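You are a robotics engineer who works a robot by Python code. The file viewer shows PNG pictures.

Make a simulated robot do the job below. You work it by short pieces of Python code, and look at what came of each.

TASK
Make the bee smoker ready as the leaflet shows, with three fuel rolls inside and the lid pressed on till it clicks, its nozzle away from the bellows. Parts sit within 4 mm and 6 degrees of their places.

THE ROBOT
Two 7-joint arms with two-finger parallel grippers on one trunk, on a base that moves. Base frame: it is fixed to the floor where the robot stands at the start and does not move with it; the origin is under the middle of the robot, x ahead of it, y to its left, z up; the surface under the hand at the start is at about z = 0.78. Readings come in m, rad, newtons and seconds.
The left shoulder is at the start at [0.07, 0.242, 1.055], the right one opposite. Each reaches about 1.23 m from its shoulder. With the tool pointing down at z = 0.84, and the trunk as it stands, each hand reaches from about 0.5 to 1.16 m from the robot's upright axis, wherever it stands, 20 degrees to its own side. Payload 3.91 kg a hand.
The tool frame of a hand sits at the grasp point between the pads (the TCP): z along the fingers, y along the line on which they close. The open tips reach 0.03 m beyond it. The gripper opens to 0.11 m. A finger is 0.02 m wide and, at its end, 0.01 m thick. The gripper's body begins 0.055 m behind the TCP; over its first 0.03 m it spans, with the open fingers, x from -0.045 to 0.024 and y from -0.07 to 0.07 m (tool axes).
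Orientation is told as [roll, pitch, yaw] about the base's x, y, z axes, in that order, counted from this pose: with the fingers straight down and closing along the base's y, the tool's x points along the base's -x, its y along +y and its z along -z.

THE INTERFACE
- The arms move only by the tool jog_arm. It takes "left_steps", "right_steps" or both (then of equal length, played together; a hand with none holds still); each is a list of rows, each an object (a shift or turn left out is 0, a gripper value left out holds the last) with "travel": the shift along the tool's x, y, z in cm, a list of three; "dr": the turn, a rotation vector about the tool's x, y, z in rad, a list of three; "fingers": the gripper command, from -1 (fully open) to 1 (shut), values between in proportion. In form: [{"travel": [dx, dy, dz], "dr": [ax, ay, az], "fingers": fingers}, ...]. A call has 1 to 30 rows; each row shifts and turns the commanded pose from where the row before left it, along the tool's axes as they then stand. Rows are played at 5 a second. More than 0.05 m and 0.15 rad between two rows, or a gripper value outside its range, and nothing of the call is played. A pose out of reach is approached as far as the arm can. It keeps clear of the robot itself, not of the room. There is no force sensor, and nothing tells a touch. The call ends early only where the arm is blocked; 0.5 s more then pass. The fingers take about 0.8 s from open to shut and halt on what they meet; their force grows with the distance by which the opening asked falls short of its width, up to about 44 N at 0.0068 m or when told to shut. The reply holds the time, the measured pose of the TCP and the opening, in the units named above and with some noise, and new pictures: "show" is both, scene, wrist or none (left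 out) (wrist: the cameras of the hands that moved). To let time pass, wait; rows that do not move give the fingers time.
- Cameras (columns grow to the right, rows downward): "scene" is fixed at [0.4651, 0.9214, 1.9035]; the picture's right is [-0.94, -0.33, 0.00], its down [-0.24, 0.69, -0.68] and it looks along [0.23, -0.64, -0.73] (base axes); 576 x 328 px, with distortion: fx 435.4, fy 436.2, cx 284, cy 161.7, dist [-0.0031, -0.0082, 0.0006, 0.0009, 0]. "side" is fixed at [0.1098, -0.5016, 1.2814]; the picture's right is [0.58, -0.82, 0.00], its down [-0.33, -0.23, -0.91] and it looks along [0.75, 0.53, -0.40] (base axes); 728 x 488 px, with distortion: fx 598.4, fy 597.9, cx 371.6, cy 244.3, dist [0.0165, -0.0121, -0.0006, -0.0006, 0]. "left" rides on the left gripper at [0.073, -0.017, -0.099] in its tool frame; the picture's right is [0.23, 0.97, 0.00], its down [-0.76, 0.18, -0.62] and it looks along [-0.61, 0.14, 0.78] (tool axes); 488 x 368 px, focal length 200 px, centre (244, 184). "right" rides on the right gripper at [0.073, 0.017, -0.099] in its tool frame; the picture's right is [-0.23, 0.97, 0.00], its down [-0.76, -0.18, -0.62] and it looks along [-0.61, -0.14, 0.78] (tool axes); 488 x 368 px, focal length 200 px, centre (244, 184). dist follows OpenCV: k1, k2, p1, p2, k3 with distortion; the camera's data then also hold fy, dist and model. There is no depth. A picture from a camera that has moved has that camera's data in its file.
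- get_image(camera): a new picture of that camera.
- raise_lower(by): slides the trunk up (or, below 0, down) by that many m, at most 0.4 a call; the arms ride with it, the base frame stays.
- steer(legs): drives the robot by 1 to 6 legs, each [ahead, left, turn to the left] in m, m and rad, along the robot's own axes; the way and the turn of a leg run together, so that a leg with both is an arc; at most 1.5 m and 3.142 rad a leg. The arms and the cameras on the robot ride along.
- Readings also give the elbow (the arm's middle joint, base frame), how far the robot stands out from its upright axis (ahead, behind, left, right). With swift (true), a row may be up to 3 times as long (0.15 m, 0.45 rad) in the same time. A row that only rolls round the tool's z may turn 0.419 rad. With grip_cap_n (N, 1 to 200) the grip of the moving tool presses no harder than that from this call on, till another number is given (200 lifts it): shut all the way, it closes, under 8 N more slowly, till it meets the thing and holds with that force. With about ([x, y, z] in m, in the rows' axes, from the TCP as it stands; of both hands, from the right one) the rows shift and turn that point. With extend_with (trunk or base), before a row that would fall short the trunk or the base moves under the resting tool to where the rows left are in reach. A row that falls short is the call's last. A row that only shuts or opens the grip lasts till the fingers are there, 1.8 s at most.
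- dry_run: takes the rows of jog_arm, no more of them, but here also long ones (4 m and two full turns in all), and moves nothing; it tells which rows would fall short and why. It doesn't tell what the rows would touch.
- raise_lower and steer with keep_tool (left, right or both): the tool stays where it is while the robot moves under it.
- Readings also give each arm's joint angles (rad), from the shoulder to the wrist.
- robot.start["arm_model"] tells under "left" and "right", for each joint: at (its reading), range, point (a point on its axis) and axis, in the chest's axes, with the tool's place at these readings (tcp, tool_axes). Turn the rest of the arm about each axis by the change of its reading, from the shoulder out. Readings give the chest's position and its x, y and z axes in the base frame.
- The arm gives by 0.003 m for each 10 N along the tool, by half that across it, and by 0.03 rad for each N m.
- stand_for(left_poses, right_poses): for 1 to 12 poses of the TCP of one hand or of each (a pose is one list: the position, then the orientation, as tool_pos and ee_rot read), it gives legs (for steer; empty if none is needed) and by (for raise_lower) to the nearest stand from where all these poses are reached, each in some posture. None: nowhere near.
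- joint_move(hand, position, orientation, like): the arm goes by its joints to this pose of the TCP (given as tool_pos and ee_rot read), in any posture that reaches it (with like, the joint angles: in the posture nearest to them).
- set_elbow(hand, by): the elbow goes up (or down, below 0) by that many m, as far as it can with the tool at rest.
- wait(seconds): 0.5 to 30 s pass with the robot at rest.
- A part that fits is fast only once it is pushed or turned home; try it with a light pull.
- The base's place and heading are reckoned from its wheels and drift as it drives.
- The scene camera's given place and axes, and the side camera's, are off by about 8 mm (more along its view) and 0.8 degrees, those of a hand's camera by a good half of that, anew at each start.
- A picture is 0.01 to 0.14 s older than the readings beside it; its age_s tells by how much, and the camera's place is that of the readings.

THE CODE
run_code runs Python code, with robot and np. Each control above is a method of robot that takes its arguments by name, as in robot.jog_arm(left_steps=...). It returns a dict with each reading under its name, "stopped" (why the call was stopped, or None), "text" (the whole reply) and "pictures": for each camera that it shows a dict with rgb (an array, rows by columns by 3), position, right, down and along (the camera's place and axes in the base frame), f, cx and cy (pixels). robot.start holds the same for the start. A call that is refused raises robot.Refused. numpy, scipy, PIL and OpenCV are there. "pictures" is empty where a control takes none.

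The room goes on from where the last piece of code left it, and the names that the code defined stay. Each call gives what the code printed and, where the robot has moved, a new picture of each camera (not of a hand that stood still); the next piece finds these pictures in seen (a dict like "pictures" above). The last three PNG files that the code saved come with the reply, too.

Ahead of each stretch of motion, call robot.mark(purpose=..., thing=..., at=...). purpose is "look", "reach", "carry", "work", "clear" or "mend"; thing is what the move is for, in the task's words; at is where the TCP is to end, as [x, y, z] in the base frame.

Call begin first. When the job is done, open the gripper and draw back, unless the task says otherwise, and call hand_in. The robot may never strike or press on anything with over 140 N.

Request:
begin()

```text
The code runs in /workdir/runs/start0.
time_s: 0.0
left_tool_pos: [0.596, 0.2362, 1.1098]
left_ee_rot: [-0.001, 0.001, 0.0]
left_gripper_width: 0.1102
left_joint angles: [1.593, 0.922, -1.052, 2.124, -1.264, 2.011, -1.868]
left_elbow: [0.4219, 0.6525, 1.0795]
right_tool_pos: [0.6442, -0.3395, 1.1633]
right_ee_rot: [0.001, 0.0, 0.0]
right_gripper_width: 0.1099
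right_joint angles: [1.791, 1.045, -1.227, 1.95, -1.251, 2.012, -2.147]
right_elbow: [0.3608, -0.6933, 1.1336]
trunk travel left (down, up): [-0.5, 0.44]
robot x, y, heading: [-0.0039, 0.0008, -0.002]
stands out: [0.708, 0.27, 0.745, 0.786]
chest position: [0.0088, -0.0006, 1.0537]
chest axes: [[1.0, 0.0, -0.0084], [0.0, 1.0, 0.0005], [0.0084, -0.0005, 1.0]]
at 0 s; pictures: scene, right, left, side
```

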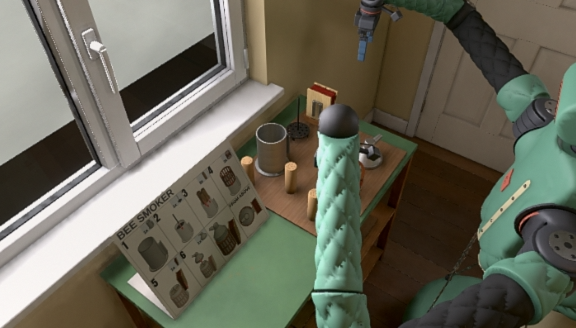

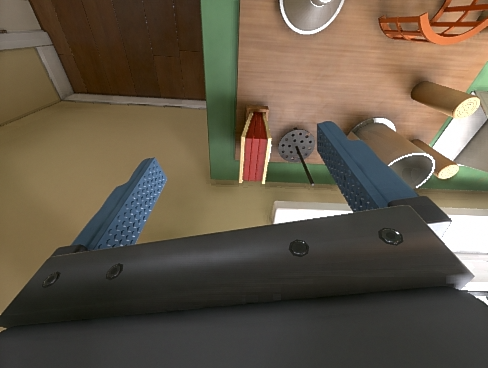

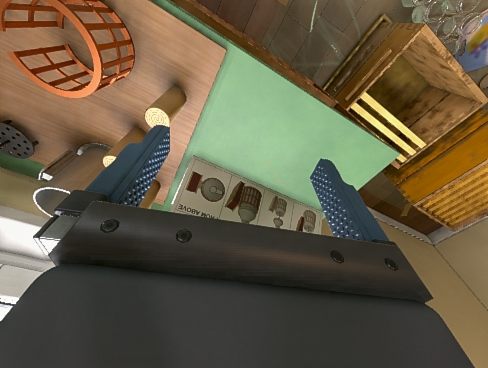

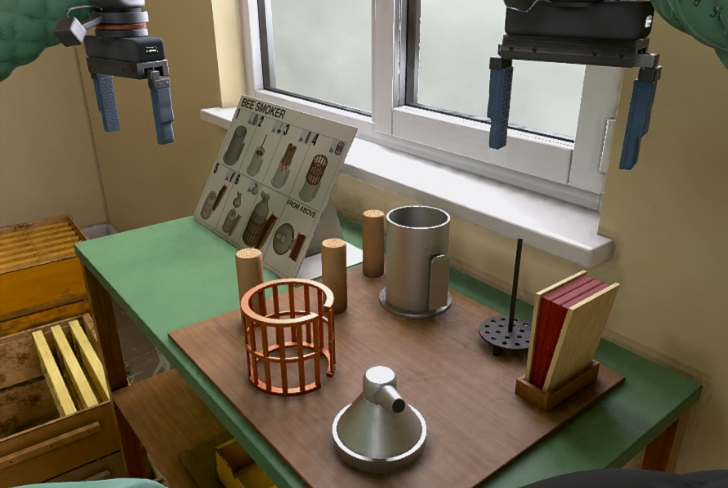

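```python
from PIL import Image
import cv2, os, json
print(robot.start.keys())
P=robot.start['pictures']
for k,v in P.items():
    print(k,{a:(b if a!='rgb' else b.shape) for a,b in v.items()})
print(robot.start['arm_model'])
def crop(p,box,s,name):
    im=Image.fromarray(p['rgb'] if isinstance(p,dict) else p).crop(box)
    im=im.resize((int(im.width*s),int(im.height*s)),Image.LANCZOS); im.save(name); return im
crop(P['scene'],(100,130,280,328),5,'a.png')
crop(P['side'],(185,85,365,285),5,'b.png')
crop(P['left'],(160,140,340,250),6,'c.png')
```

```text
dict_keys(['stopped', 'text', 'time_s', 'left_tool_pos', 'left_ee_rot', 'left_gripper_width', 'left_joint angles', 'left_elbow', 'right_tool_pos', 'right_ee_rot', 'right_gripper_width', 'right_joint angles', 'right_elbow', 'trunk travel left (down, up)', 'robot x, y, heading', 'stands out', 'chest position', 'chest axes', 'pictures', 'arm_model'])
scene {'position': array([0.4651, 0.9214, 1.9035]), 'right': array([-0.9427, -0.3337,  0.    ]), 'down': array([-0.2434,  0.6876, -0.6841]), 'along': array([ 0.2283, -0.6449, -0.7294]), 'f': 435.4, 'cx': 284.0, 'cy': 161.7, 'fy': 436.2, 'dist': array([-0.0031, -0.0082,  0.0006,  0.0009,  0.    ]), 'model': 'radial', 'age_s': 0.072, 'rgb': (328, 576, 3)}
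right {'position': array([ 0.57  , -0.3219,  1.2603]), 'right': array([ 2.271e-01,  9.739e-01, -3.000e-04]), 'down': array([ 0.7623, -0.1775,  0.6224]), 'along': array([ 0.606 , -0.1416, -0.7827]), 'f': 200.5, 'cx': 244.0, 'cy': 184.0, 'age_s': 0.092, 'rgb': (368, 488, 3)}
left {'position': array([0.5219, 0.2191, 1.2089]), 'right': array([-2.279e-01,  9.737e-01,  8.000e-04]), 'down': array([0.762 , 0.1778, 0.6226]), 'along': array([ 0.6061,  0.1425, -0.7825]), 'f': 200.5, 'cx': 244.0, 'cy': 184.0, 'age_s': 0.072, 'rgb': (368, 488, 3)}
side {'position': array([ 0.1098, -0.5016,  1.2814]), 'right': array([ 0.5758, -0.8176,  0.    ]), 'down': array([-0.3306, -0.2328, -0.9146]), 'along': array([ 0.7478,  0.5266, -0.4044]), 'f': 598.4, 'cx': 371.6, 'cy': 244.3, 'fy': 597.9, 'dist': array([ 0.0165, -0.0121, -0.0006, -0.0006,  0.    ]), 'model': 'radial', 'age_s': 0.083, 'rgb': (488, 728, 3)}
{'left': {'at': [1.59279, 0.92084, -1.05243, 2.12337, -1.26432, 2.01044, -1.86698], 'range': [[-1.15192, 2.96706], [-0.40143, 2.56563], [-2.56563, 2.56563], [0.03491, 2.51327], [-2.86234, 2.86234], [-2.00713, 2.00713], [-3.00197, 3.00197]], 'point': [[0.0611, 0.1564, 0.0012], [0.0611, 0.2431, 0.0011], [0.1592, 0.3722, 0.004], [0.4133, 0.6541, 0.03], [0.4868, 0.5308, 0.1094], [0.5743, 0.2372, 0.2554], [0.5752, 0.2371, 0.2004]], 'axis': [[0.0, -1.0, 0.0005], [-0.0305, 0.0005, 0.9995], [-0.6049, -0.7961, -0.018], [0.4207, -0.3003, -0.8561], [-0.2579, 0.8651, -0.4302], [0.9562, 0.2925, 0.0149], [-0.0157, 0.0005, 0.9999]], 'slides': [False, False, False, False, False, False, False], 'tcp': [0.5773, 0.2371, 0.0654], 'tool_axes': [[-0.9999, -0.0007, -0.0157], [-0.0007, 1.0, -0.0005], [0.0157, -0.0005, -0.9999]]}, 'right': {'at': [1.79088, 1.04615, -1.22697, 1.95023, -1.25175, 2.01202, -2.14675],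 'range': [[-1.15192, 2.96706], [-0.40143, 2.56563], [-2.56563, 2.56563], [0.03491, 2.51327], [-2.86234, 2.86234], [-2.00713, 2.00713], [-3.00197, 3.00197]], 'point': [[0.0611, -0.1553, 0.0013], [0.0611, -0.2419, 0.0014], [0.1402, -0.3823, 0.0199], [0.3516, -0.6924, 0.0821], [0.4558, -0.5946, 0.1624], [0.6206, -0.337, 0.3097], [0.6215, -0.337, 0.2547]], 'axis': [[0.0, -1.0, 0.0005], [0.2266, -0.0005, -0.974], [0.4879, -0.8654, 0.114], [-0.4975, -0.1684, 0.8509], [0.4856, 0.7588, 0.4341], [-0.8386, 0.5446, -0.0139], [0.016, -0.0009, -0.9999]], 'slides': [False, False, False, False, False, False, False], 'tcp': [0.6237, -0.3372, 0.1198], 'tool_axes': [[-0.9999, -0.0001, -0.016], [-0.0001, 1.0, -0.0009], [0.016, -0.0009, -0.9999]]}}
at 0 s; pictures: a.png, b.png, c.png
```

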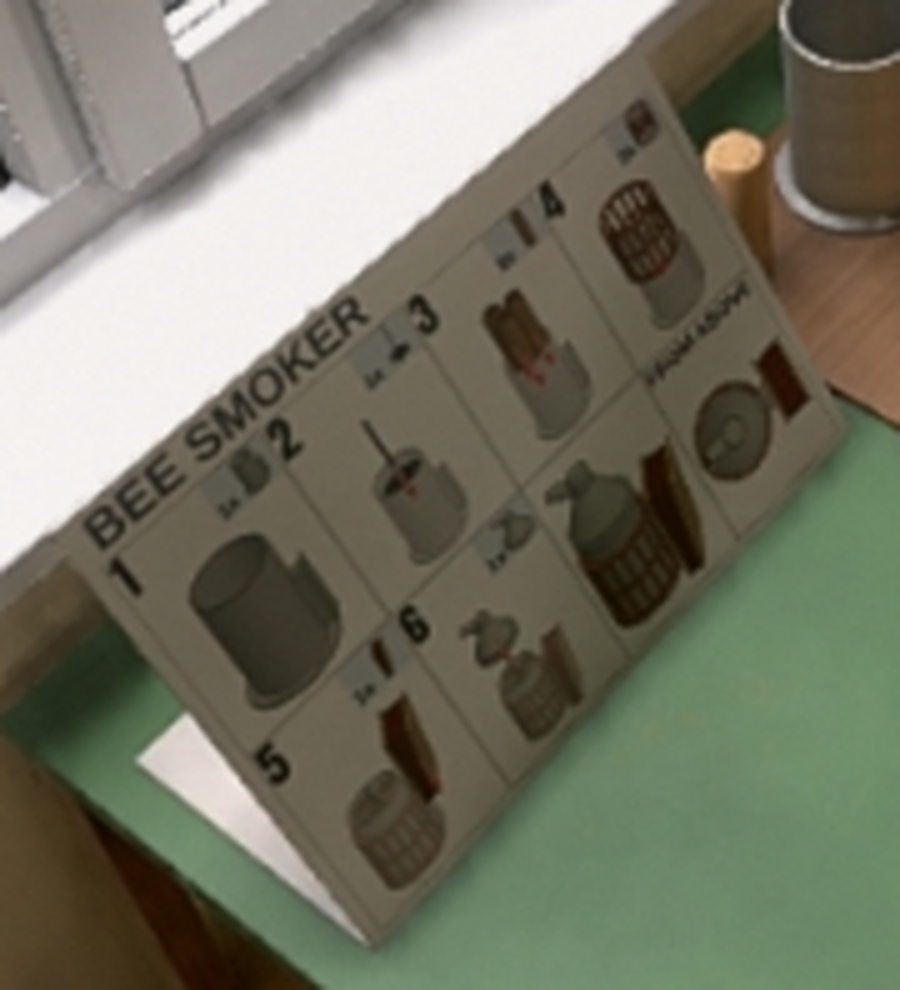

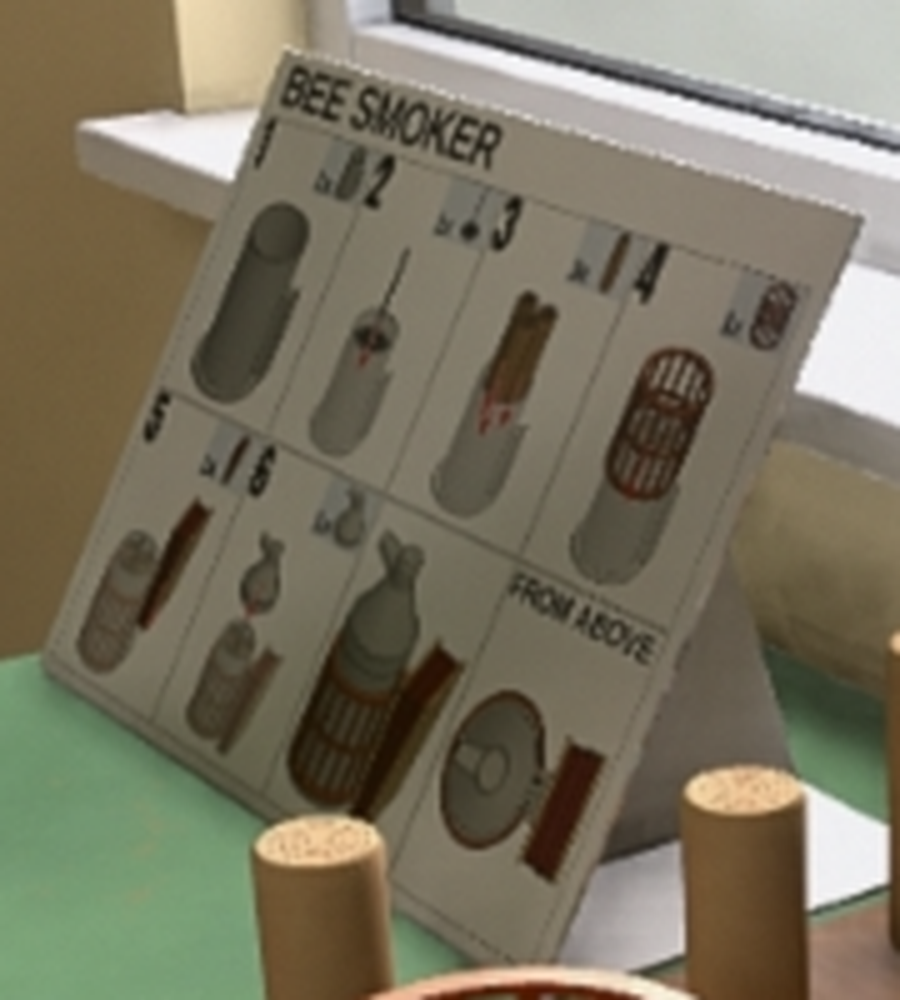

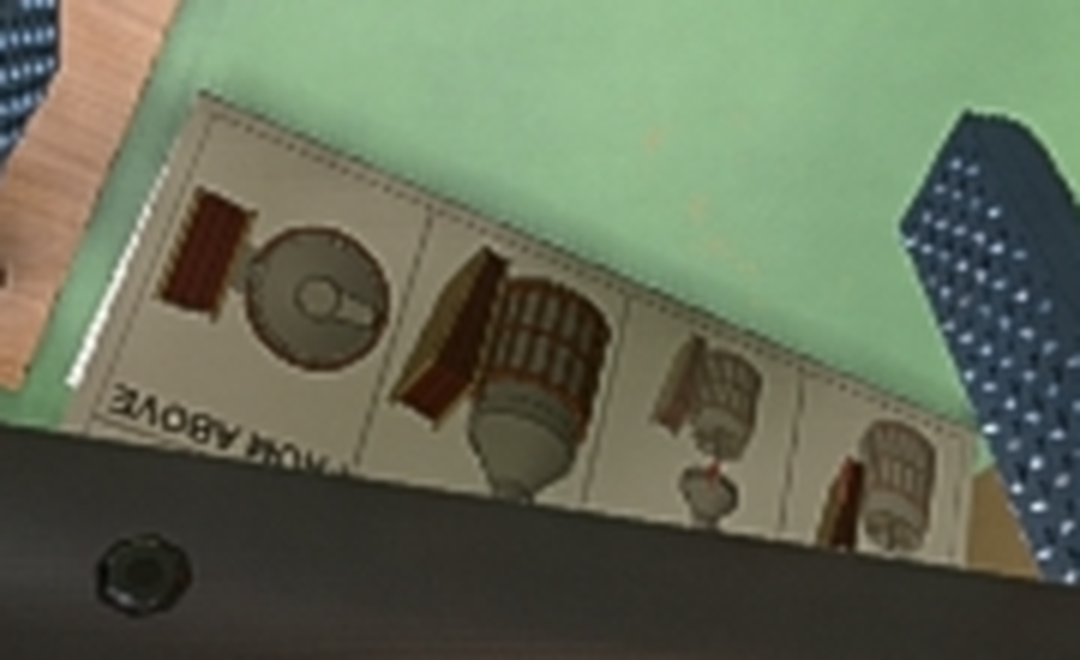

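```python
def grab(cam,n=6):
    ps=[robot.get_image(camera=cam)['pictures'][cam] for i in range(n)]
    p=dict(ps[-1]); p['rgb']=np.clip(np.mean([q['rgb'].astype(float) for q in ps],0)+.5,0,255).astype(np.uint8)
    for k in ['position','right','down','along']: p[k]=np.mean([q[k] for q in ps],0)
    return p
S0={c:grab(c) for c in ['scene','side','left','right']}
crop(S0['side'],(220,185,480,410),4.5,'a.png')
crop(S0['side'],(460,225,640,420),5.5,'b.png')
crop(S0['side'],(310,345,450,485),6,'c.png')
```

```text
at 0 s; pictures: a.png, b.png, c.png
```

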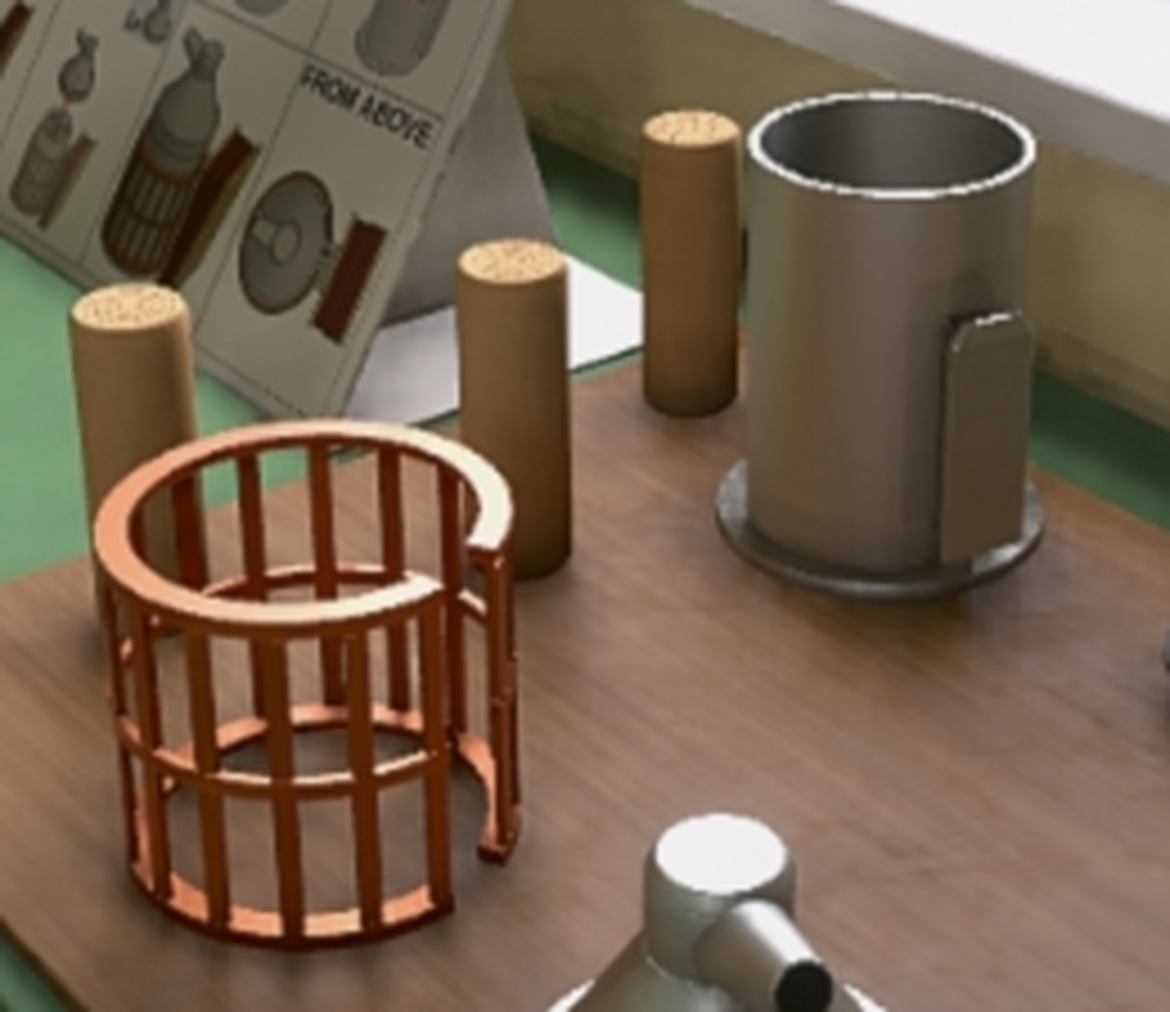

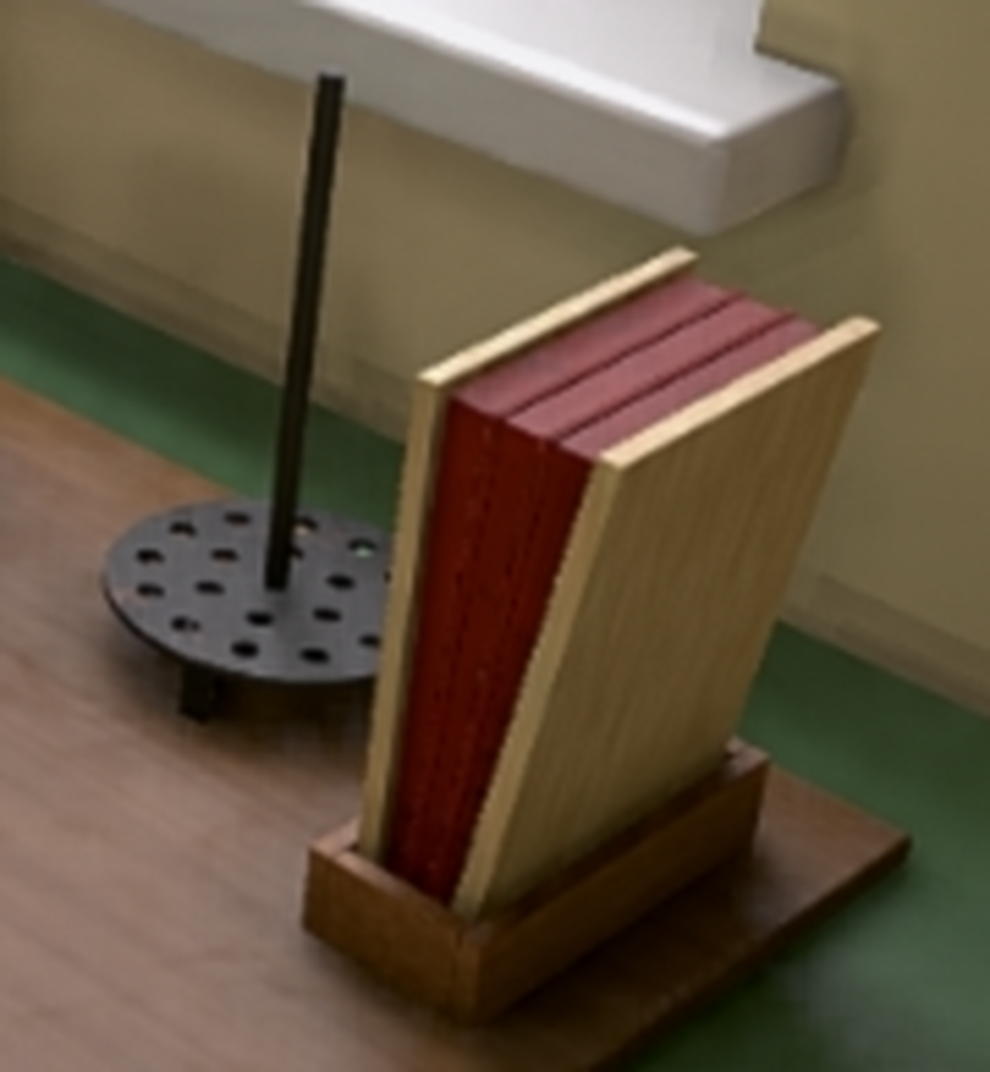

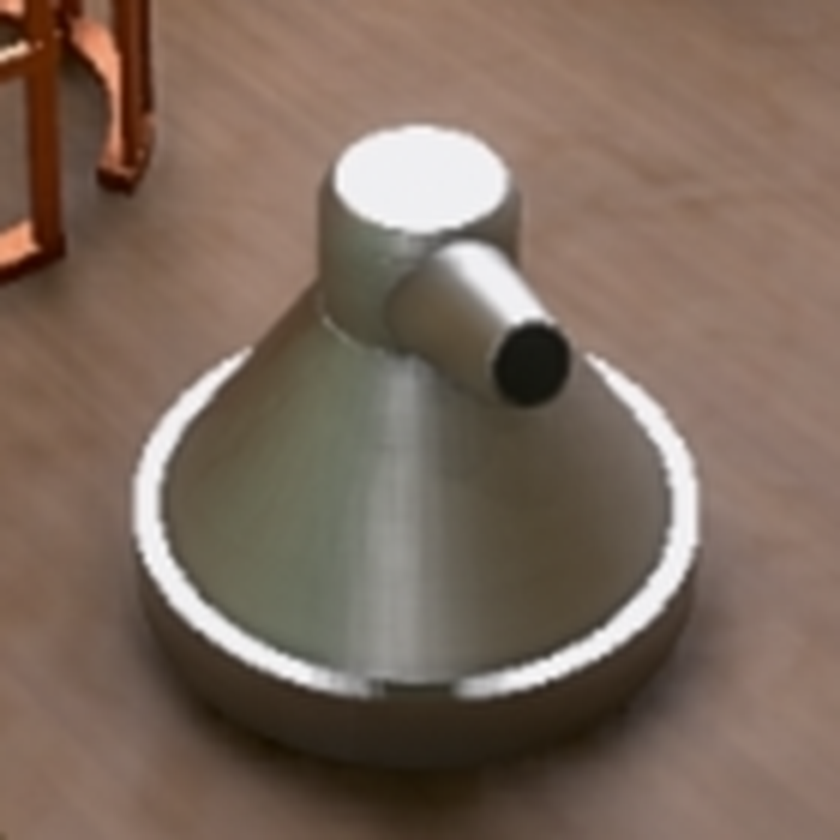

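```python
crop(S0['scene'],(230,70,420,240),6,'a.png')
crop(S0['right'],(220,0,488,210),4.5,'b.png')
crop(S0['left'],(0,0,240,230),4.5,'c.png')
```

```text
at 0 s; pictures: a.png, b.png, c.png
```

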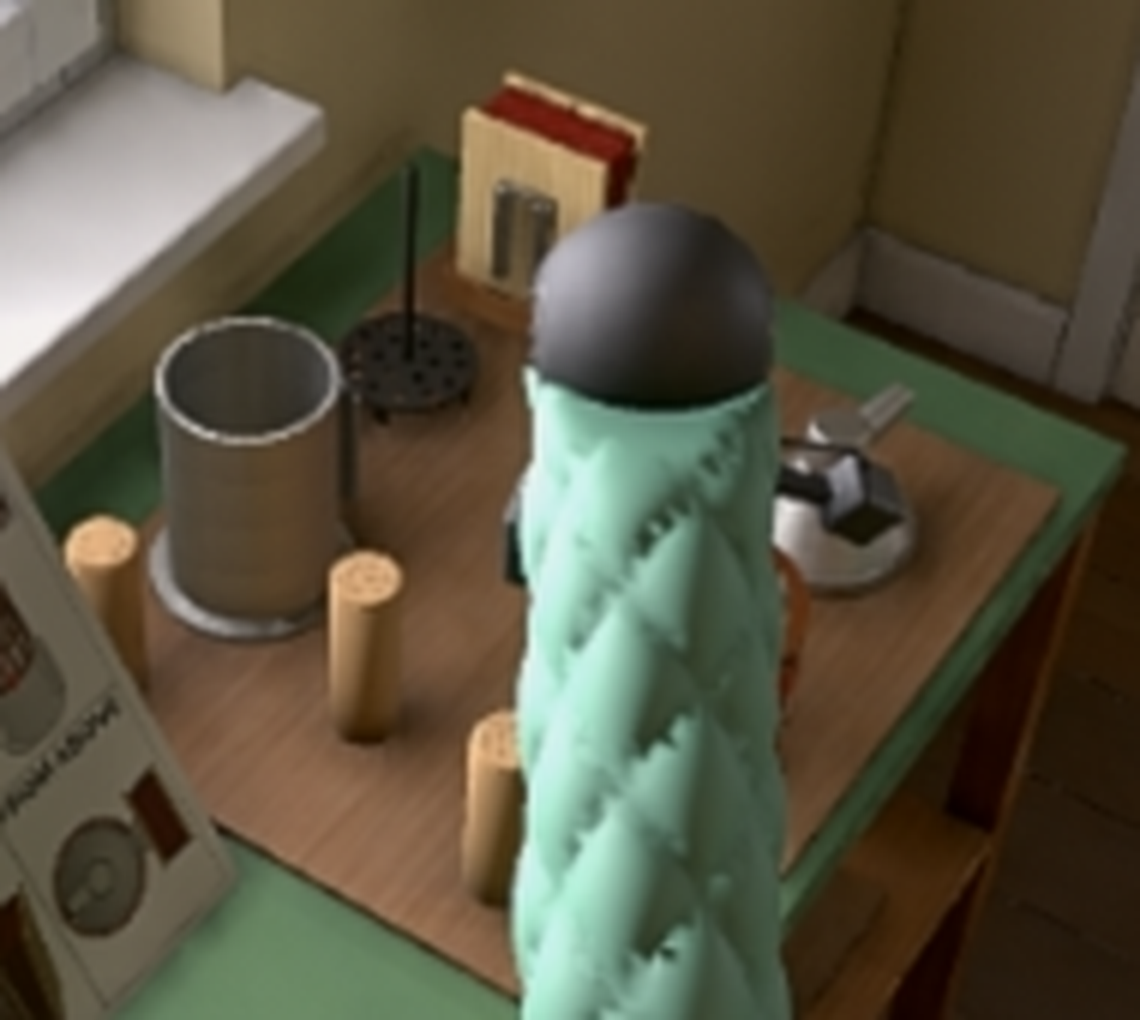

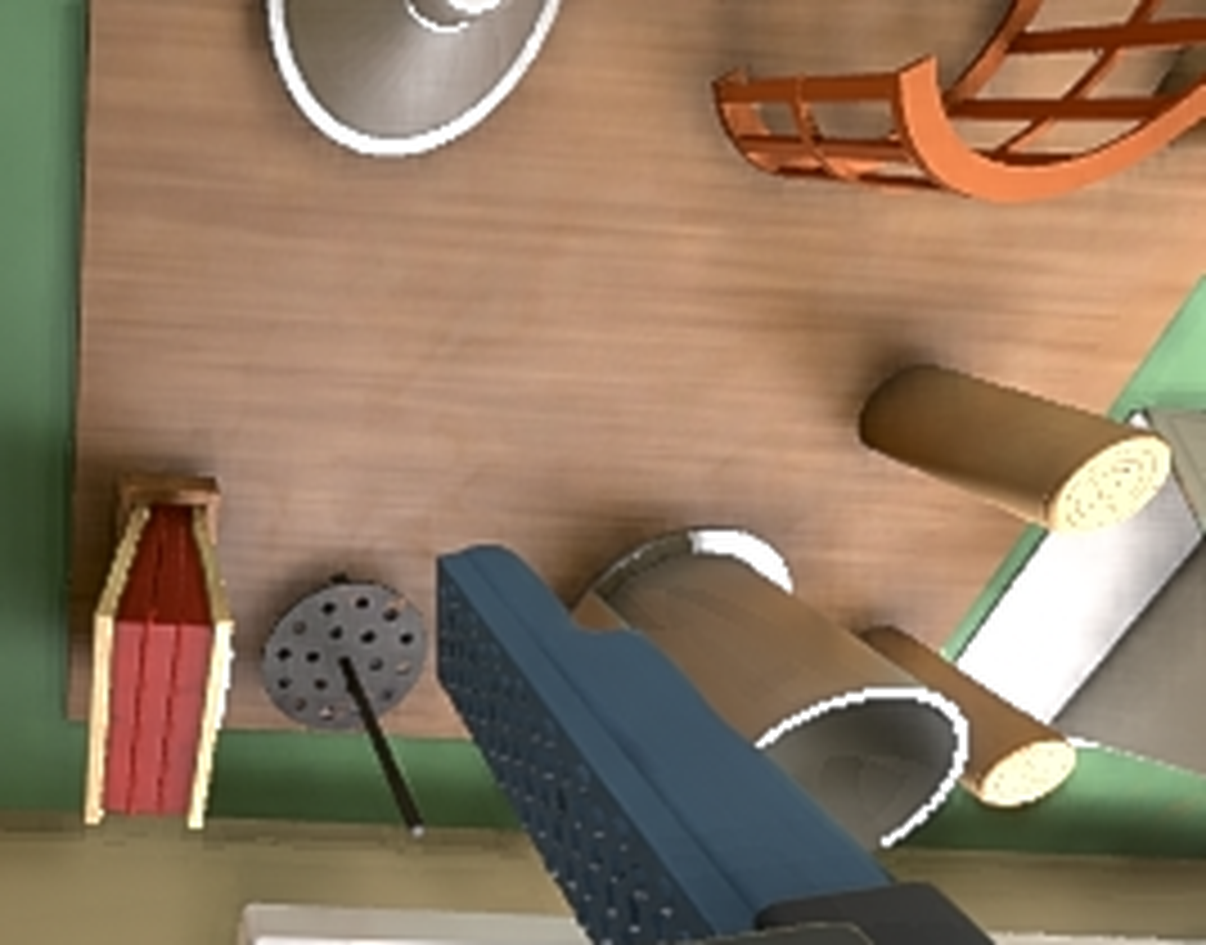

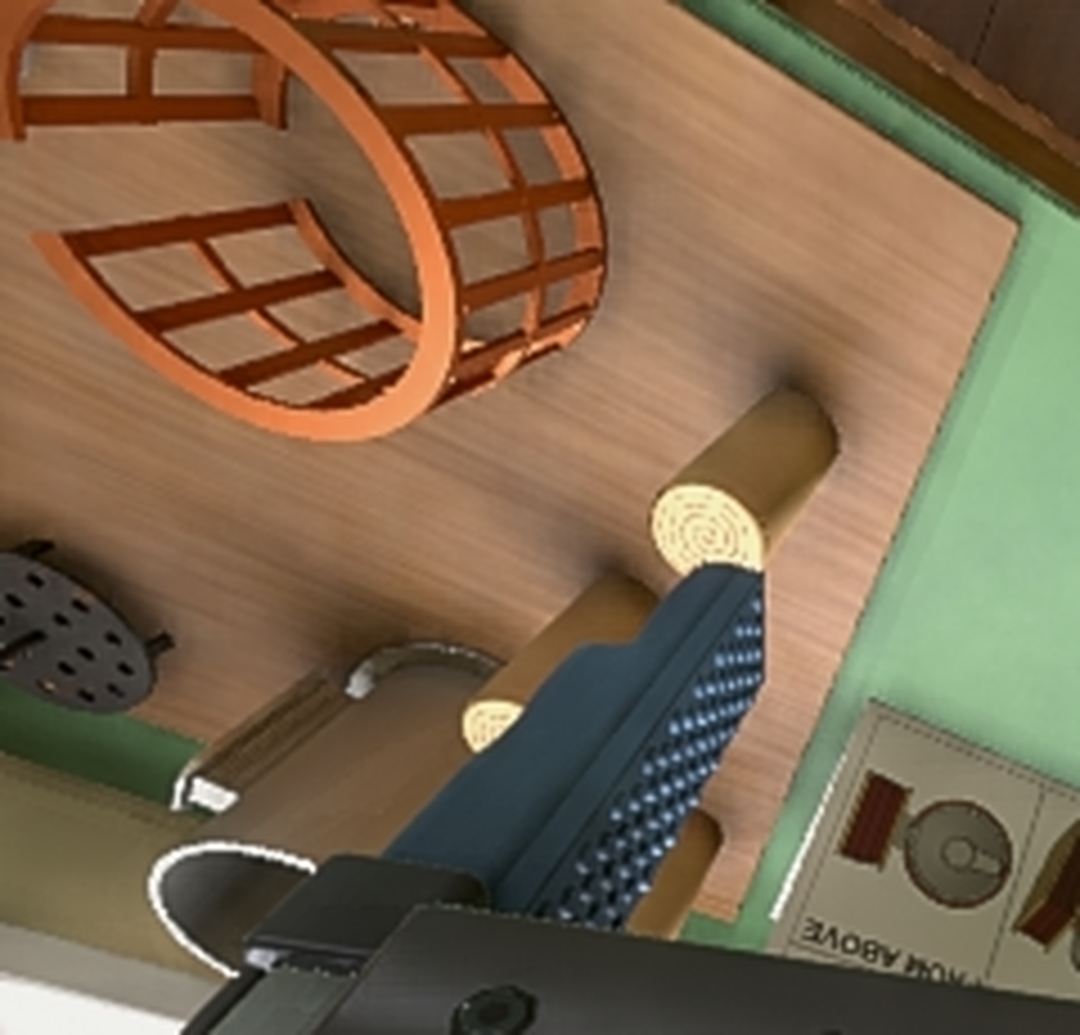

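```python
from scipy.spatial.transform import Rotation as Rot
from scipy.optimize import least_squares
from PIL import ImageDraw
np.set_printoptions(precision=4,suppress=True,linewidth=160)
def camR(p):
    R=np.array([p['right'],p['down'],p['along']]).T
    U,_,V=np.linalg.svd(R); return U@V
def adj(p,d):
    q=dict(p); R=camR(p); q['position']=p['position']+R@d[:3]
    R=R@Rot.from_rotvec(d[3:6]).as_matrix(); q['right'],q['down'],q['along']=R.T; return q
def proj(p,X):
    X=np.atleast_2d(X); c=(X-p['position'])@camR(p); x=c[:,0]/c[:,2]; y=c[:,1]/c[:,2]
    if 'dist' in p:
        k1,k2,p1,p2,k3=p['dist']; r=x*x+y*y; g=1+k1*r+k2*r*r+k3*r**3
        x,y=x*g+2*p1*x*y+p2*(r+2*x*x), y*g+p1*(r+2*y*y)+2*p2*x*y
    return np.c_[p['f']*x+p['cx'],p.get('fy',p['f'])*y+p['cy']]
def ray(p,uv):
    K=np.array([[p['f'],0,p['cx']],[0,p.get('fy',p['f']),p['cy']],[0,0,1]])
    n=cv2.undistortPoints(np.array([[uv]],float),K,np.array(p.get('dist',np.zeros(5)),float))[0,0]
    d=camR(p)@np.r_[n,1]; return d/np.linalg.norm(d)
def onz(p,uv,z):
    d=ray(p,uv); return p['position']+d*(z-p['position'][2])/d[2]
def tri(obs):
    A=np.zeros((3,3));b=np.zeros(3)
    for p,uv in obs:
        d=ray(p,uv);M=np.eye(3)-np.outer(d,d);A+=M;b+=M@p['position']
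    return np.linalg.solve(A,b)
def C(x0,y0,s): return lambda X,Y:(x0+X/s,y0+Y/s)
sa=C(220,185,4.5);sb=C(460,225,5.5);sc=C(310,345,6);ce=C(230,70,6);ri=C(220,0,4.5);le=C(0,0,4.5)
OB={'A':{'side':sa(130,306),'left':le(706,532),'scene':ce(505,737)},
'B':{'side':sa(513,262),'scene':ce(366,573),'right':ri(1112,483),'left':le(497,727)},
'C':{'side':sa(692,128),'scene':ce(102,541),'right':ri(1028,773)},
'can':{'side':sa(892,143),'scene':ce(249,379)},
'rodtop':{'side':sb(332,76),'scene':ce(410,165),'right':ri(418,831)},
'rodbase':{'side':sb(277,586),'scene':ce(410,358),'right':ri(345,659)},
'bFR':{'side':sb(910,838),'right':ri(68,720)},
'bNL':{'side':(168,333),'left':le(1020,222)},
'bel_in_far':{'side':sb(682,248),'scene':ce(463,112),'right':ri(202,828)},
'bel_out_far':{'side':sb(880,326),'scene':ce(510,72),'right':ri(85,824)},
'bel_out_near':{'side':sb(617,468),'scene':ce(647,128),'right':ri(96,616)},
'bel_in_near':{'side':sb(420,378),'right':ri(232,621)},
'cage_end_far':{'side':sa(497,548),'right':ri(899,71),'left':le(34,236)},
'lidtop':{'side':sc(422,178),'scene':ce(836,427)},
}
for k,o in OB.items():
    X=tri([(S0[c],uv) for c,uv in o.items()]); print(k,X,[ (c,np.round(proj(S0[c],X)[0]-uv,1)) for c,uv in o.items()])
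cams=['scene','side','left','right']
def ba(OB):
    ks=list(OB); X0=[tri([(S0[c],uv) for c,uv in OB[k].items()]) for k in ks]
    def res(v):
        r=[];cs={}
        for i,c in enumerate(cams):
            d=v[6*i:6*i+6]; cs[c]=adj(S0[c],d); s=1 if i<2 else .55
            r+=list(d/(s*np.array([.005,.005,.008,.008,.008,.008])))
        for j,k in enumerate(ks):
            for c,uv in OB[k].items(): r+=list((proj(cs[c],v[24+3*j:27+3*j])[0]-uv)/.4)
        return np.array(r)
    s=least_squares(res,np.r_[np.zeros(24),np.ravel(X0)],loss='soft_l1')
    return s,ks
s,ks=ba(OB); D={c:s.x[6*i:6*i+6] for i,c in enumerate(cams)}; print(D)
S1={c:adj(S0[c],D[c]) for c in cams}
for j,k in enumerate(ks):
    X=s.x[24+3*j:27+3*j]; print(k,X,[ (c,np.round(proj(S1[c],X)[0]-uv,1)) for c,uv in OB[k].items()])
```

```text
A [0.6605 0.1172 0.9047] [('side', array([-4.4,  3.6])), ('left', array([ 1.7, -0.6])), ('scene', array([-1.8, -3.2]))]
B [0.7629 0.0332 0.9034] [('side', array([-2.1,  4.5])), ('scene', array([-2. , -3.5])), ('right', array([ 2.8, -3.4])), ('left', array([1.5, 0.3]))]
C [0.9054 0.0566 0.9025] [('side', array([-1.2,  4.2])), ('scene', array([-2.7, -3.8])), ('right', array([ 3.1, -3.7]))]
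can [ 0.8584 -0.0537  0.9351] [('side', array([-5.2,  5.1])), ('scene', array([-1.3, -3.2]))]
rodtop [ 0.8295 -0.24    0.9546] [('side', array([-0.2,  5.5])), ('scene', array([-1.8, -3.9])), ('right', array([ 3.4, -4.3]))]
rodbase [ 0.8276 -0.2394  0.8054] [('side', array([-1.4,  7.2])), ('scene', array([-2.2, -4.1])), ('right', array([ 3. , -3.1]))]
bFR [ 0.8356 -0.4043  0.8042] [('side', array([ 4. , -0.8])), ('right', array([ 1.4, -1.3]))]
bNL [0.5636 0.1967 0.7922] [('side', array([-1.7,  0.5])), ('left', array([-0.9,  1.3]))]
bel_in_far [ 0.8238 -0.3294  0.9336] [('side', array([-0.7,  7. ])), ('scene', array([-1.5, -4.5])), ('right', array([ 3.7, -4.2]))]
bel_out_far [ 0.8079 -0.3786  0.9348] [('side', array([0.1, 7.4])), ('scene', array([-1.3, -4.8])), ('right', array([ 4.6, -4.6]))]
bel_out_near [ 0.7134 -0.3512  0.9331] [('side', array([-0.2,  9. ])), ('scene', array([-1.5, -4.4])), ('right', array([ 5.1, -4.3]))]
bel_in_near [ 0.7251 -0.3075  0.9467] [('side', array([ 3.1, -0.1])), ('right', array([ 1.7, -1.3]))]
cage_end_far [ 0.6195 -0.0779  0.8974] [('side', array([-0.5,  3.7])), ('right', array([2.8, 2.2])), ('left', array([-3.4, -1.1]))]
lidtop [ 0.556  -0.1877  0.8734] [('side', array([-8.5,  7.1])), ('scene', array([-2. , -2.9]))]
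{'scene': array([ 0.0004, -0.0004, -0.004 ,  0.0133, -0.0051, -0.0029]), 'side': array([ 0.0004,  0.0013, -0.0109, -0.0055,  0.004 ,  0.0017]), 'left': array([-0.0018,  0.0011, -0.0038, -0.0019, -0.008 ,  0.0024]), 'right': array([ 0.0027, -0.0014,  0.0066,  0.0027,  0.0027, -0.0027])}
A [0.6635 0.1086 0.9051] [('side', array([-0.1,  0. ])), ('left', array([-0.2,  0.1])), ('scene', array([0. , 0.4]))]
B [0.7637 0.0247 0.9063] [('side', array([ 0.3, -0.2])), ('scene', array([ 0.7, -0.1])), ('right', array([-0.1, -0.5])), ('left', array([0.3, 0.3]))]
C [0.9076 0.0491 0.9042] [('side', array([0.4, 0.1])), ('scene', array([-0.2, -0.1])), ('right', array([ 0.3, -0.3]))]
can [ 0.8657 -0.0643  0.9371] [('side', array([-0.1,  0.1])), ('scene', array([-0.1, -0.2]))]
rodtop [ 0.8333 -0.2456  0.9565] [('side', array([ 0.1, -0.2])), ('scene', array([-0. ,  0.8])), ('right', array([-0.1, -0.2]))]
rodbase [ 0.8306 -0.2466  0.8091] [('side', array([-0.2, -0. ])), ('scene', array([-0.1, -0.1])), ('right', array([-0.4,  0. ]))]
bFR [ 0.8483 -0.4078  0.7856] [('side', array([-0.,  0.])), ('right', array([-0.,  0.]))]
bNL [0.5627 0.193  0.7863] [('side', array([-0.2,  0.1])), ('left', array([-0.2,  0.1]))]
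bel_in_far [ 0.8287 -0.3359  0.9361] [('side', array([-0.2,  0. ])), ('scene', array([-0., -0.])), ('right', array([-0.4,  0.2]))]
bel_out_far [ 0.8134 -0.3849  0.937 ] [('side', array([ 0.1, -0. ])), ('scene', array([ 0. , -0.1])), ('right', array([ 0.3, -0.2]))]
bel_out_near [ 0.7173 -0.3569  0.9371] [('side', array([ 0.2, -0. ])), ('scene', array([0.1, 0. ])), ('right', array([ 0.4, -0.2]))]
bel_in_near [ 0.7315 -0.3087  0.9366] [('side', array([-0.3,  0. ])), ('right', array([-0.5,  0.2]))]
cage_end_far [ 0.6185 -0.083   0.8972] [('side', array([0.1, 0.1])), ('right', array([0.3, 1.2])), ('left', array([ 0. , -0.7]))]
lidtop [ 0.5592 -0.2004  0.8772] [('side', array([-0.,  0.])), ('scene', array([-0.1, -0.1]))]
at 0 s; pictures: none, as the robot has not moved
```

```python
def circ(c,r,z,a0=0,a1=360,n=90):
    a=np.radians(np.linspace(a0,a1,n)); return np.c_[c[0]+r*np.cos(a),c[1]+r*np.sin(a),np.full(n,z)]
def over(p,curves,box,s,name,grid=0,gam=1):
    rgb=(255*(p['rgb']/255.)**gam).astype(np.uint8)
    im=Image.fromarray(rgb).crop(box); im=im.resize((int(im.width*s),int(im.height*s)),Image.BICUBIC); d=ImageDraw.Draw(im)
    cols=['cyan','magenta','lime','yellow','red','blue']
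    for i,c in enumerate(curves):
        uv=(proj(p,c)-box[:2])*s
        if len(uv)==1: x,y=uv[0]; d.line([x-6,y,x+6,y],fill=cols[i%6]); d.line([x,y-6,x,y+6],fill=cols[i%6])
        else: d.line([tuple(q) for q in uv],fill=cols[i%6],width=1)
    im.save(name); return im
def fitc(pts):
    pts=np.array(pts)[:,:2]; A=np.c_[2*pts,np.ones(len(pts))]; s=np.linalg.lstsq(A,(pts**2).sum(1),rcond=None)[0]
    r=np.sqrt(s[2]+s[0]**2+s[1]**2); return s[:2],r,np.linalg.norm(pts-s[:2],axis=1)-r
sd=S1['side']
print('can out',fitc([onz(sd,sa(*q),.937) for q in [(748,143),(1036,146),(892,91),(892,198)]]))
print('can in',fitc([onz(sd,sa(*q),.937) for q in [(762,143),(1023,146),(892,98),(892,190)]]))
print('can foot',fitc([onz(sd,sa(*q),.793) for q in [(715,505),(1044,515),(880,588),(780,568),(980,572)]]))
print('cage out',fitc([onz(sd,sa(*q),.897) for q in [(94,530),(513,505),(320,420),(290,622),(180,605),(400,605),(160,455)]]))
print('cage in',fitc([onz(sd,sa(*q),.897) for q in [(129,527),(481,505),(320,436),(290,602)]]))
print('cage out L',fitc([onz(S1['left'],le(*q),.897) for q in [(34,236),(150,357),(335,441),(457,320),(400,135),(260,0)]]))
print('cage in L',fitc([onz(S1['left'],le(*q),.897) for q in [(63,238),(180,352),(322,409),(421,305),(370,150),(200,5)]]))
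print('lid skirt',fitc([onz(sd,sc(*q),.809) for q in [(132,505),(700,515),(415,700),(200,378),(640,385),(250,660),(600,648)]]))
print('lid knob',fitc([onz(sd,sc(*q),.877) for q in [(333,180),(510,180),(422,124),(422,232)]]))
for k,qs in dict(A=[(71,307),(188,306),(130,283),(130,331)],B=[(458,263),(568,262),(513,239),(513,285)],C=[(642,129),(741,128),(692,109),(692,147)]).items():
    print(k,fitc([onz(sd,sa(*q),.905) for q in qs]))
print('cage ends side',[onz(sd,sa(*q),.897) for q in [(497,548),(466,540),(446,586),(412,570)]])
print('cage ends left',[onz(S1['left'],le(*q),.897) for q in [(34,236),(63,238),(0,137),(22,137)]])
print('cage ends right',[onz(S1['right'],ri(*q),.897) for q in [(899,71),(932,56)]])
print('nozzle',tri([(sd,sc(531,363)),(S1['scene'],ce(905,392))]))
crop(S0['side'],(400,240,470,330),11,'a.png')
crop(S0['scene'],(290,75,350,135),16,'b.png')
crop(S0['left'],(20,130,120,220),11,'c.png')
```

```text
can out (array([ 0.8671, -0.0634]), np.float64(0.05091343928425608), array([-0.0004, -0.0004,  0.0004,  0.0004]))
can in (array([ 0.867 , -0.0637]), np.float64(0.044958070264746006), array([ 0.0008,  0.0008, -0.0008, -0.0009]))
can foot (array([ 0.8655, -0.064 ]), np.float64(0.06110195814400735), array([-0.0002,  0.0003,  0.0005,  0.0001, -0.0008]))
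cage out (array([ 0.603 , -0.0242]), np.float64(0.05999165845722923), array([ 0.0007,  0.0002, -0.001 ,  0.0002, -0.0015,  0.0006,  0.0007]))
cage in (array([ 0.6025, -0.0247]), np.float64(0.0499205177782074), array([ 0.0009,  0.0009, -0.0009, -0.0009]))
cage out L (array([ 0.6026, -0.0248]), np.float64(0.06056958465816803), array([ 0.0006, -0.0008,  0.0005, -0.0008,  0.0013, -0.0009]))
cage in L (array([ 0.6022, -0.0259]), np.float64(0.05129431214790381), array([ 0.0007, -0.0008,  0.0003, -0.0004,  0.0008, -0.0007]))
lid skirt (array([ 0.5536, -0.2033]), np.float64(0.05428619248312037), array([ 0.0003,  0.0003,  0.0004, -0.0004,  0.0002,  0.    , -0.0009]))
lid knob (array([ 0.5597, -0.2   ]), np.float64(0.01655121784058197), array([-0., -0.,  0.,  0.]))
A (array([0.6634, 0.1086]), np.float64(0.019312963069827684), array([ 0.0001,  0.0001, -0.0001, -0.0001]))
B (array([0.7655, 0.0268]), np.float64(0.019280474293710617), array([-0.0003, -0.0003,  0.0003,  0.0003]))
C (array([0.906 , 0.0491]), np.float64(0.019862849555823826), array([-0.0006, -0.0006,  0.0005,  0.0006]))
cage ends side [array([ 0.6189, -0.0824,  0.897 ]), array([ 0.6174, -0.0723,  0.897 ]), array([ 0.5944, -0.0839,  0.897 ]), array([ 0.5957, -0.0705,  0.897 ])]
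cage ends left [array([ 0.6195, -0.0836,  0.897 ]), array([ 0.6181, -0.0755,  0.897 ]), array([ 0.5952, -0.0813,  0.897 ]), array([ 0.5938, -0.0753,  0.897 ])]
cage ends right [array([ 0.6171, -0.0836,  0.897 ]), array([ 0.6155, -0.075 ,  0.897 ])]
nozzle [ 0.5277 -0.2445  0.8757]
at 0 s; pictures: a.png, b.png, c.png
```

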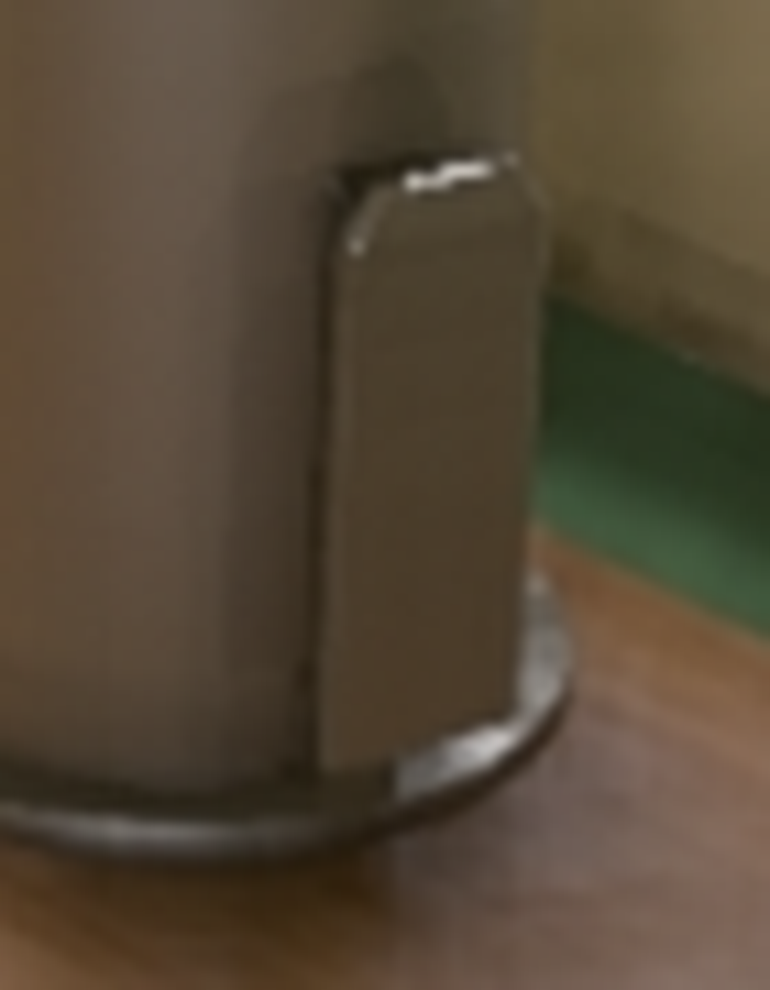

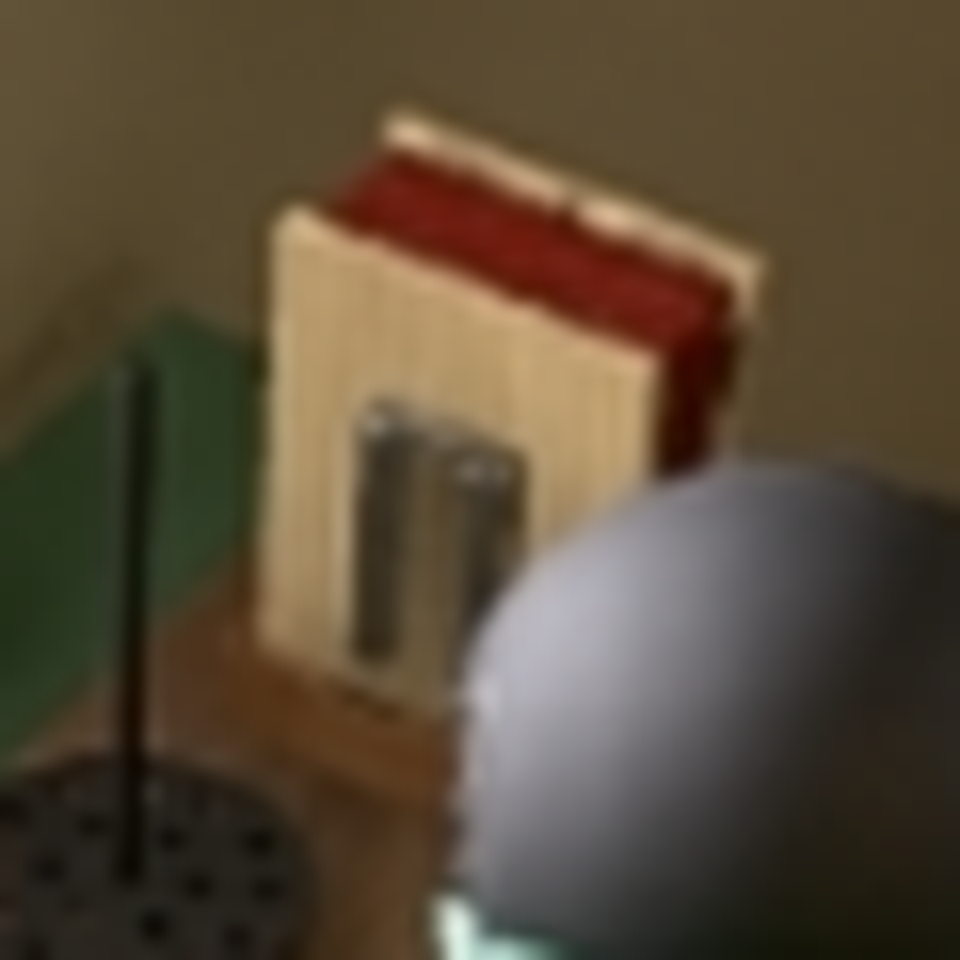

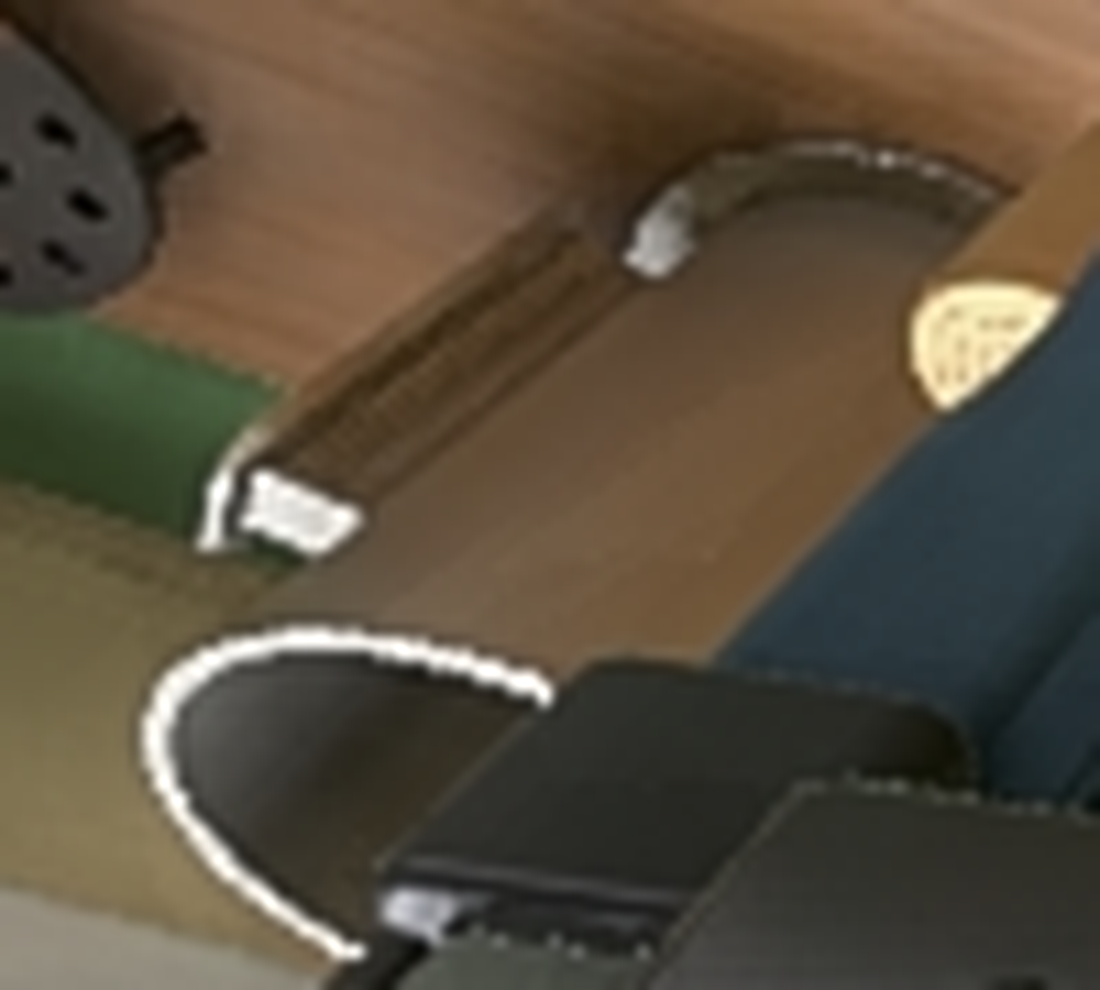

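```python
R0=np.diag([-1.,1,-1])
def Rof(rpy): return Rot.from_euler('xyz',rpy).as_matrix()@R0
def pose(r,h): return np.array(r[h+'_tool_pos']),Rof(r[h+'_ee_rot'])
def fingers(p,R,w):
    out=[]
    for s in (1,-1):
        y=s*w/2;y2=s*(w/2+.01)
        L=np.array([[.01,y,-.03],[.01,y,.03],[-.01,y,.03],[-.01,y,-.03],[-.01,y,.03],[-.01,y2,.03],[.01,y2,.03],[.01,y,.03]])
        out.append(p+L@R.T)
    return out
st=robot.start
print(st['text'])
FR=fingers(*pose(st,'right'),.11);FL=fingers(*pose(st,'left'),.11)
a=over(S1['side'],FR,(470,40,680,190),5,'a.png',gam=.7)
b=over(S1['side'],FL,(70,50,190,160),6,'t.png',gam=.7)
c=over(S1['scene'],FR,(340,10,390,70),10,'t.png',gam=.7)
def join(ims,name):
    W=sum(i.width for i in ims);H=max(i.height for i in ims);o=Image.new('RGB',(W,H));x=0
    for i in ims:o.paste(i,(x,0));x+=i.width
    o.save(name)
join([b,c],'b.png'); os.remove('t.png')
ims=[over(S1['right'],FR,(90,140,180,230),4,'c.png',gam=.7),over(S1['right'],FR,(300,110,390,200),4,'c.png',gam=.7),over(S1['left'],FL,(100,110,190,200),4,'c.png',gam=.7),over(S1['left'],FL,(300,140,390,230),4,'c.png',gam=.7)]
join(ims,'c.png')
```

```text
time_s: 0.0
left_tool_pos: [0.596, 0.2362, 1.1098]
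left_ee_rot: [-0.001, 0.001, 0.0]
left_gripper_width: 0.1102
left_joint angles: [1.593, 0.922, -1.052, 2.124, -1.264, 2.011, -1.868]
left_elbow: [0.4219, 0.6525, 1.0795]
right_tool_pos: [0.6442, -0.3395, 1.1633]
right_ee_rot: [0.001, 0.0, 0.0]
right_gripper_width: 0.1099
right_joint angles: [1.791, 1.045, -1.227, 1.95, -1.251, 2.012, -2.147]
right_elbow: [0.3608, -0.6933, 1.1336]
trunk travel left (down, up): [-0.5, 0.44]
robot x, y, heading: [-0.0039, 0.0008, -0.002]
stands out: [0.708, 0.27, 0.745, 0.786]
chest position: [0.0088, -0.0006, 1.0537]
chest axes: [[1.0, 0.0, -0.0084], [0.0, 1.0, 0.0005], [0.0084, -0.0005, 1.0]]
at 0 s; pictures: a.png, b.png, c.png
```

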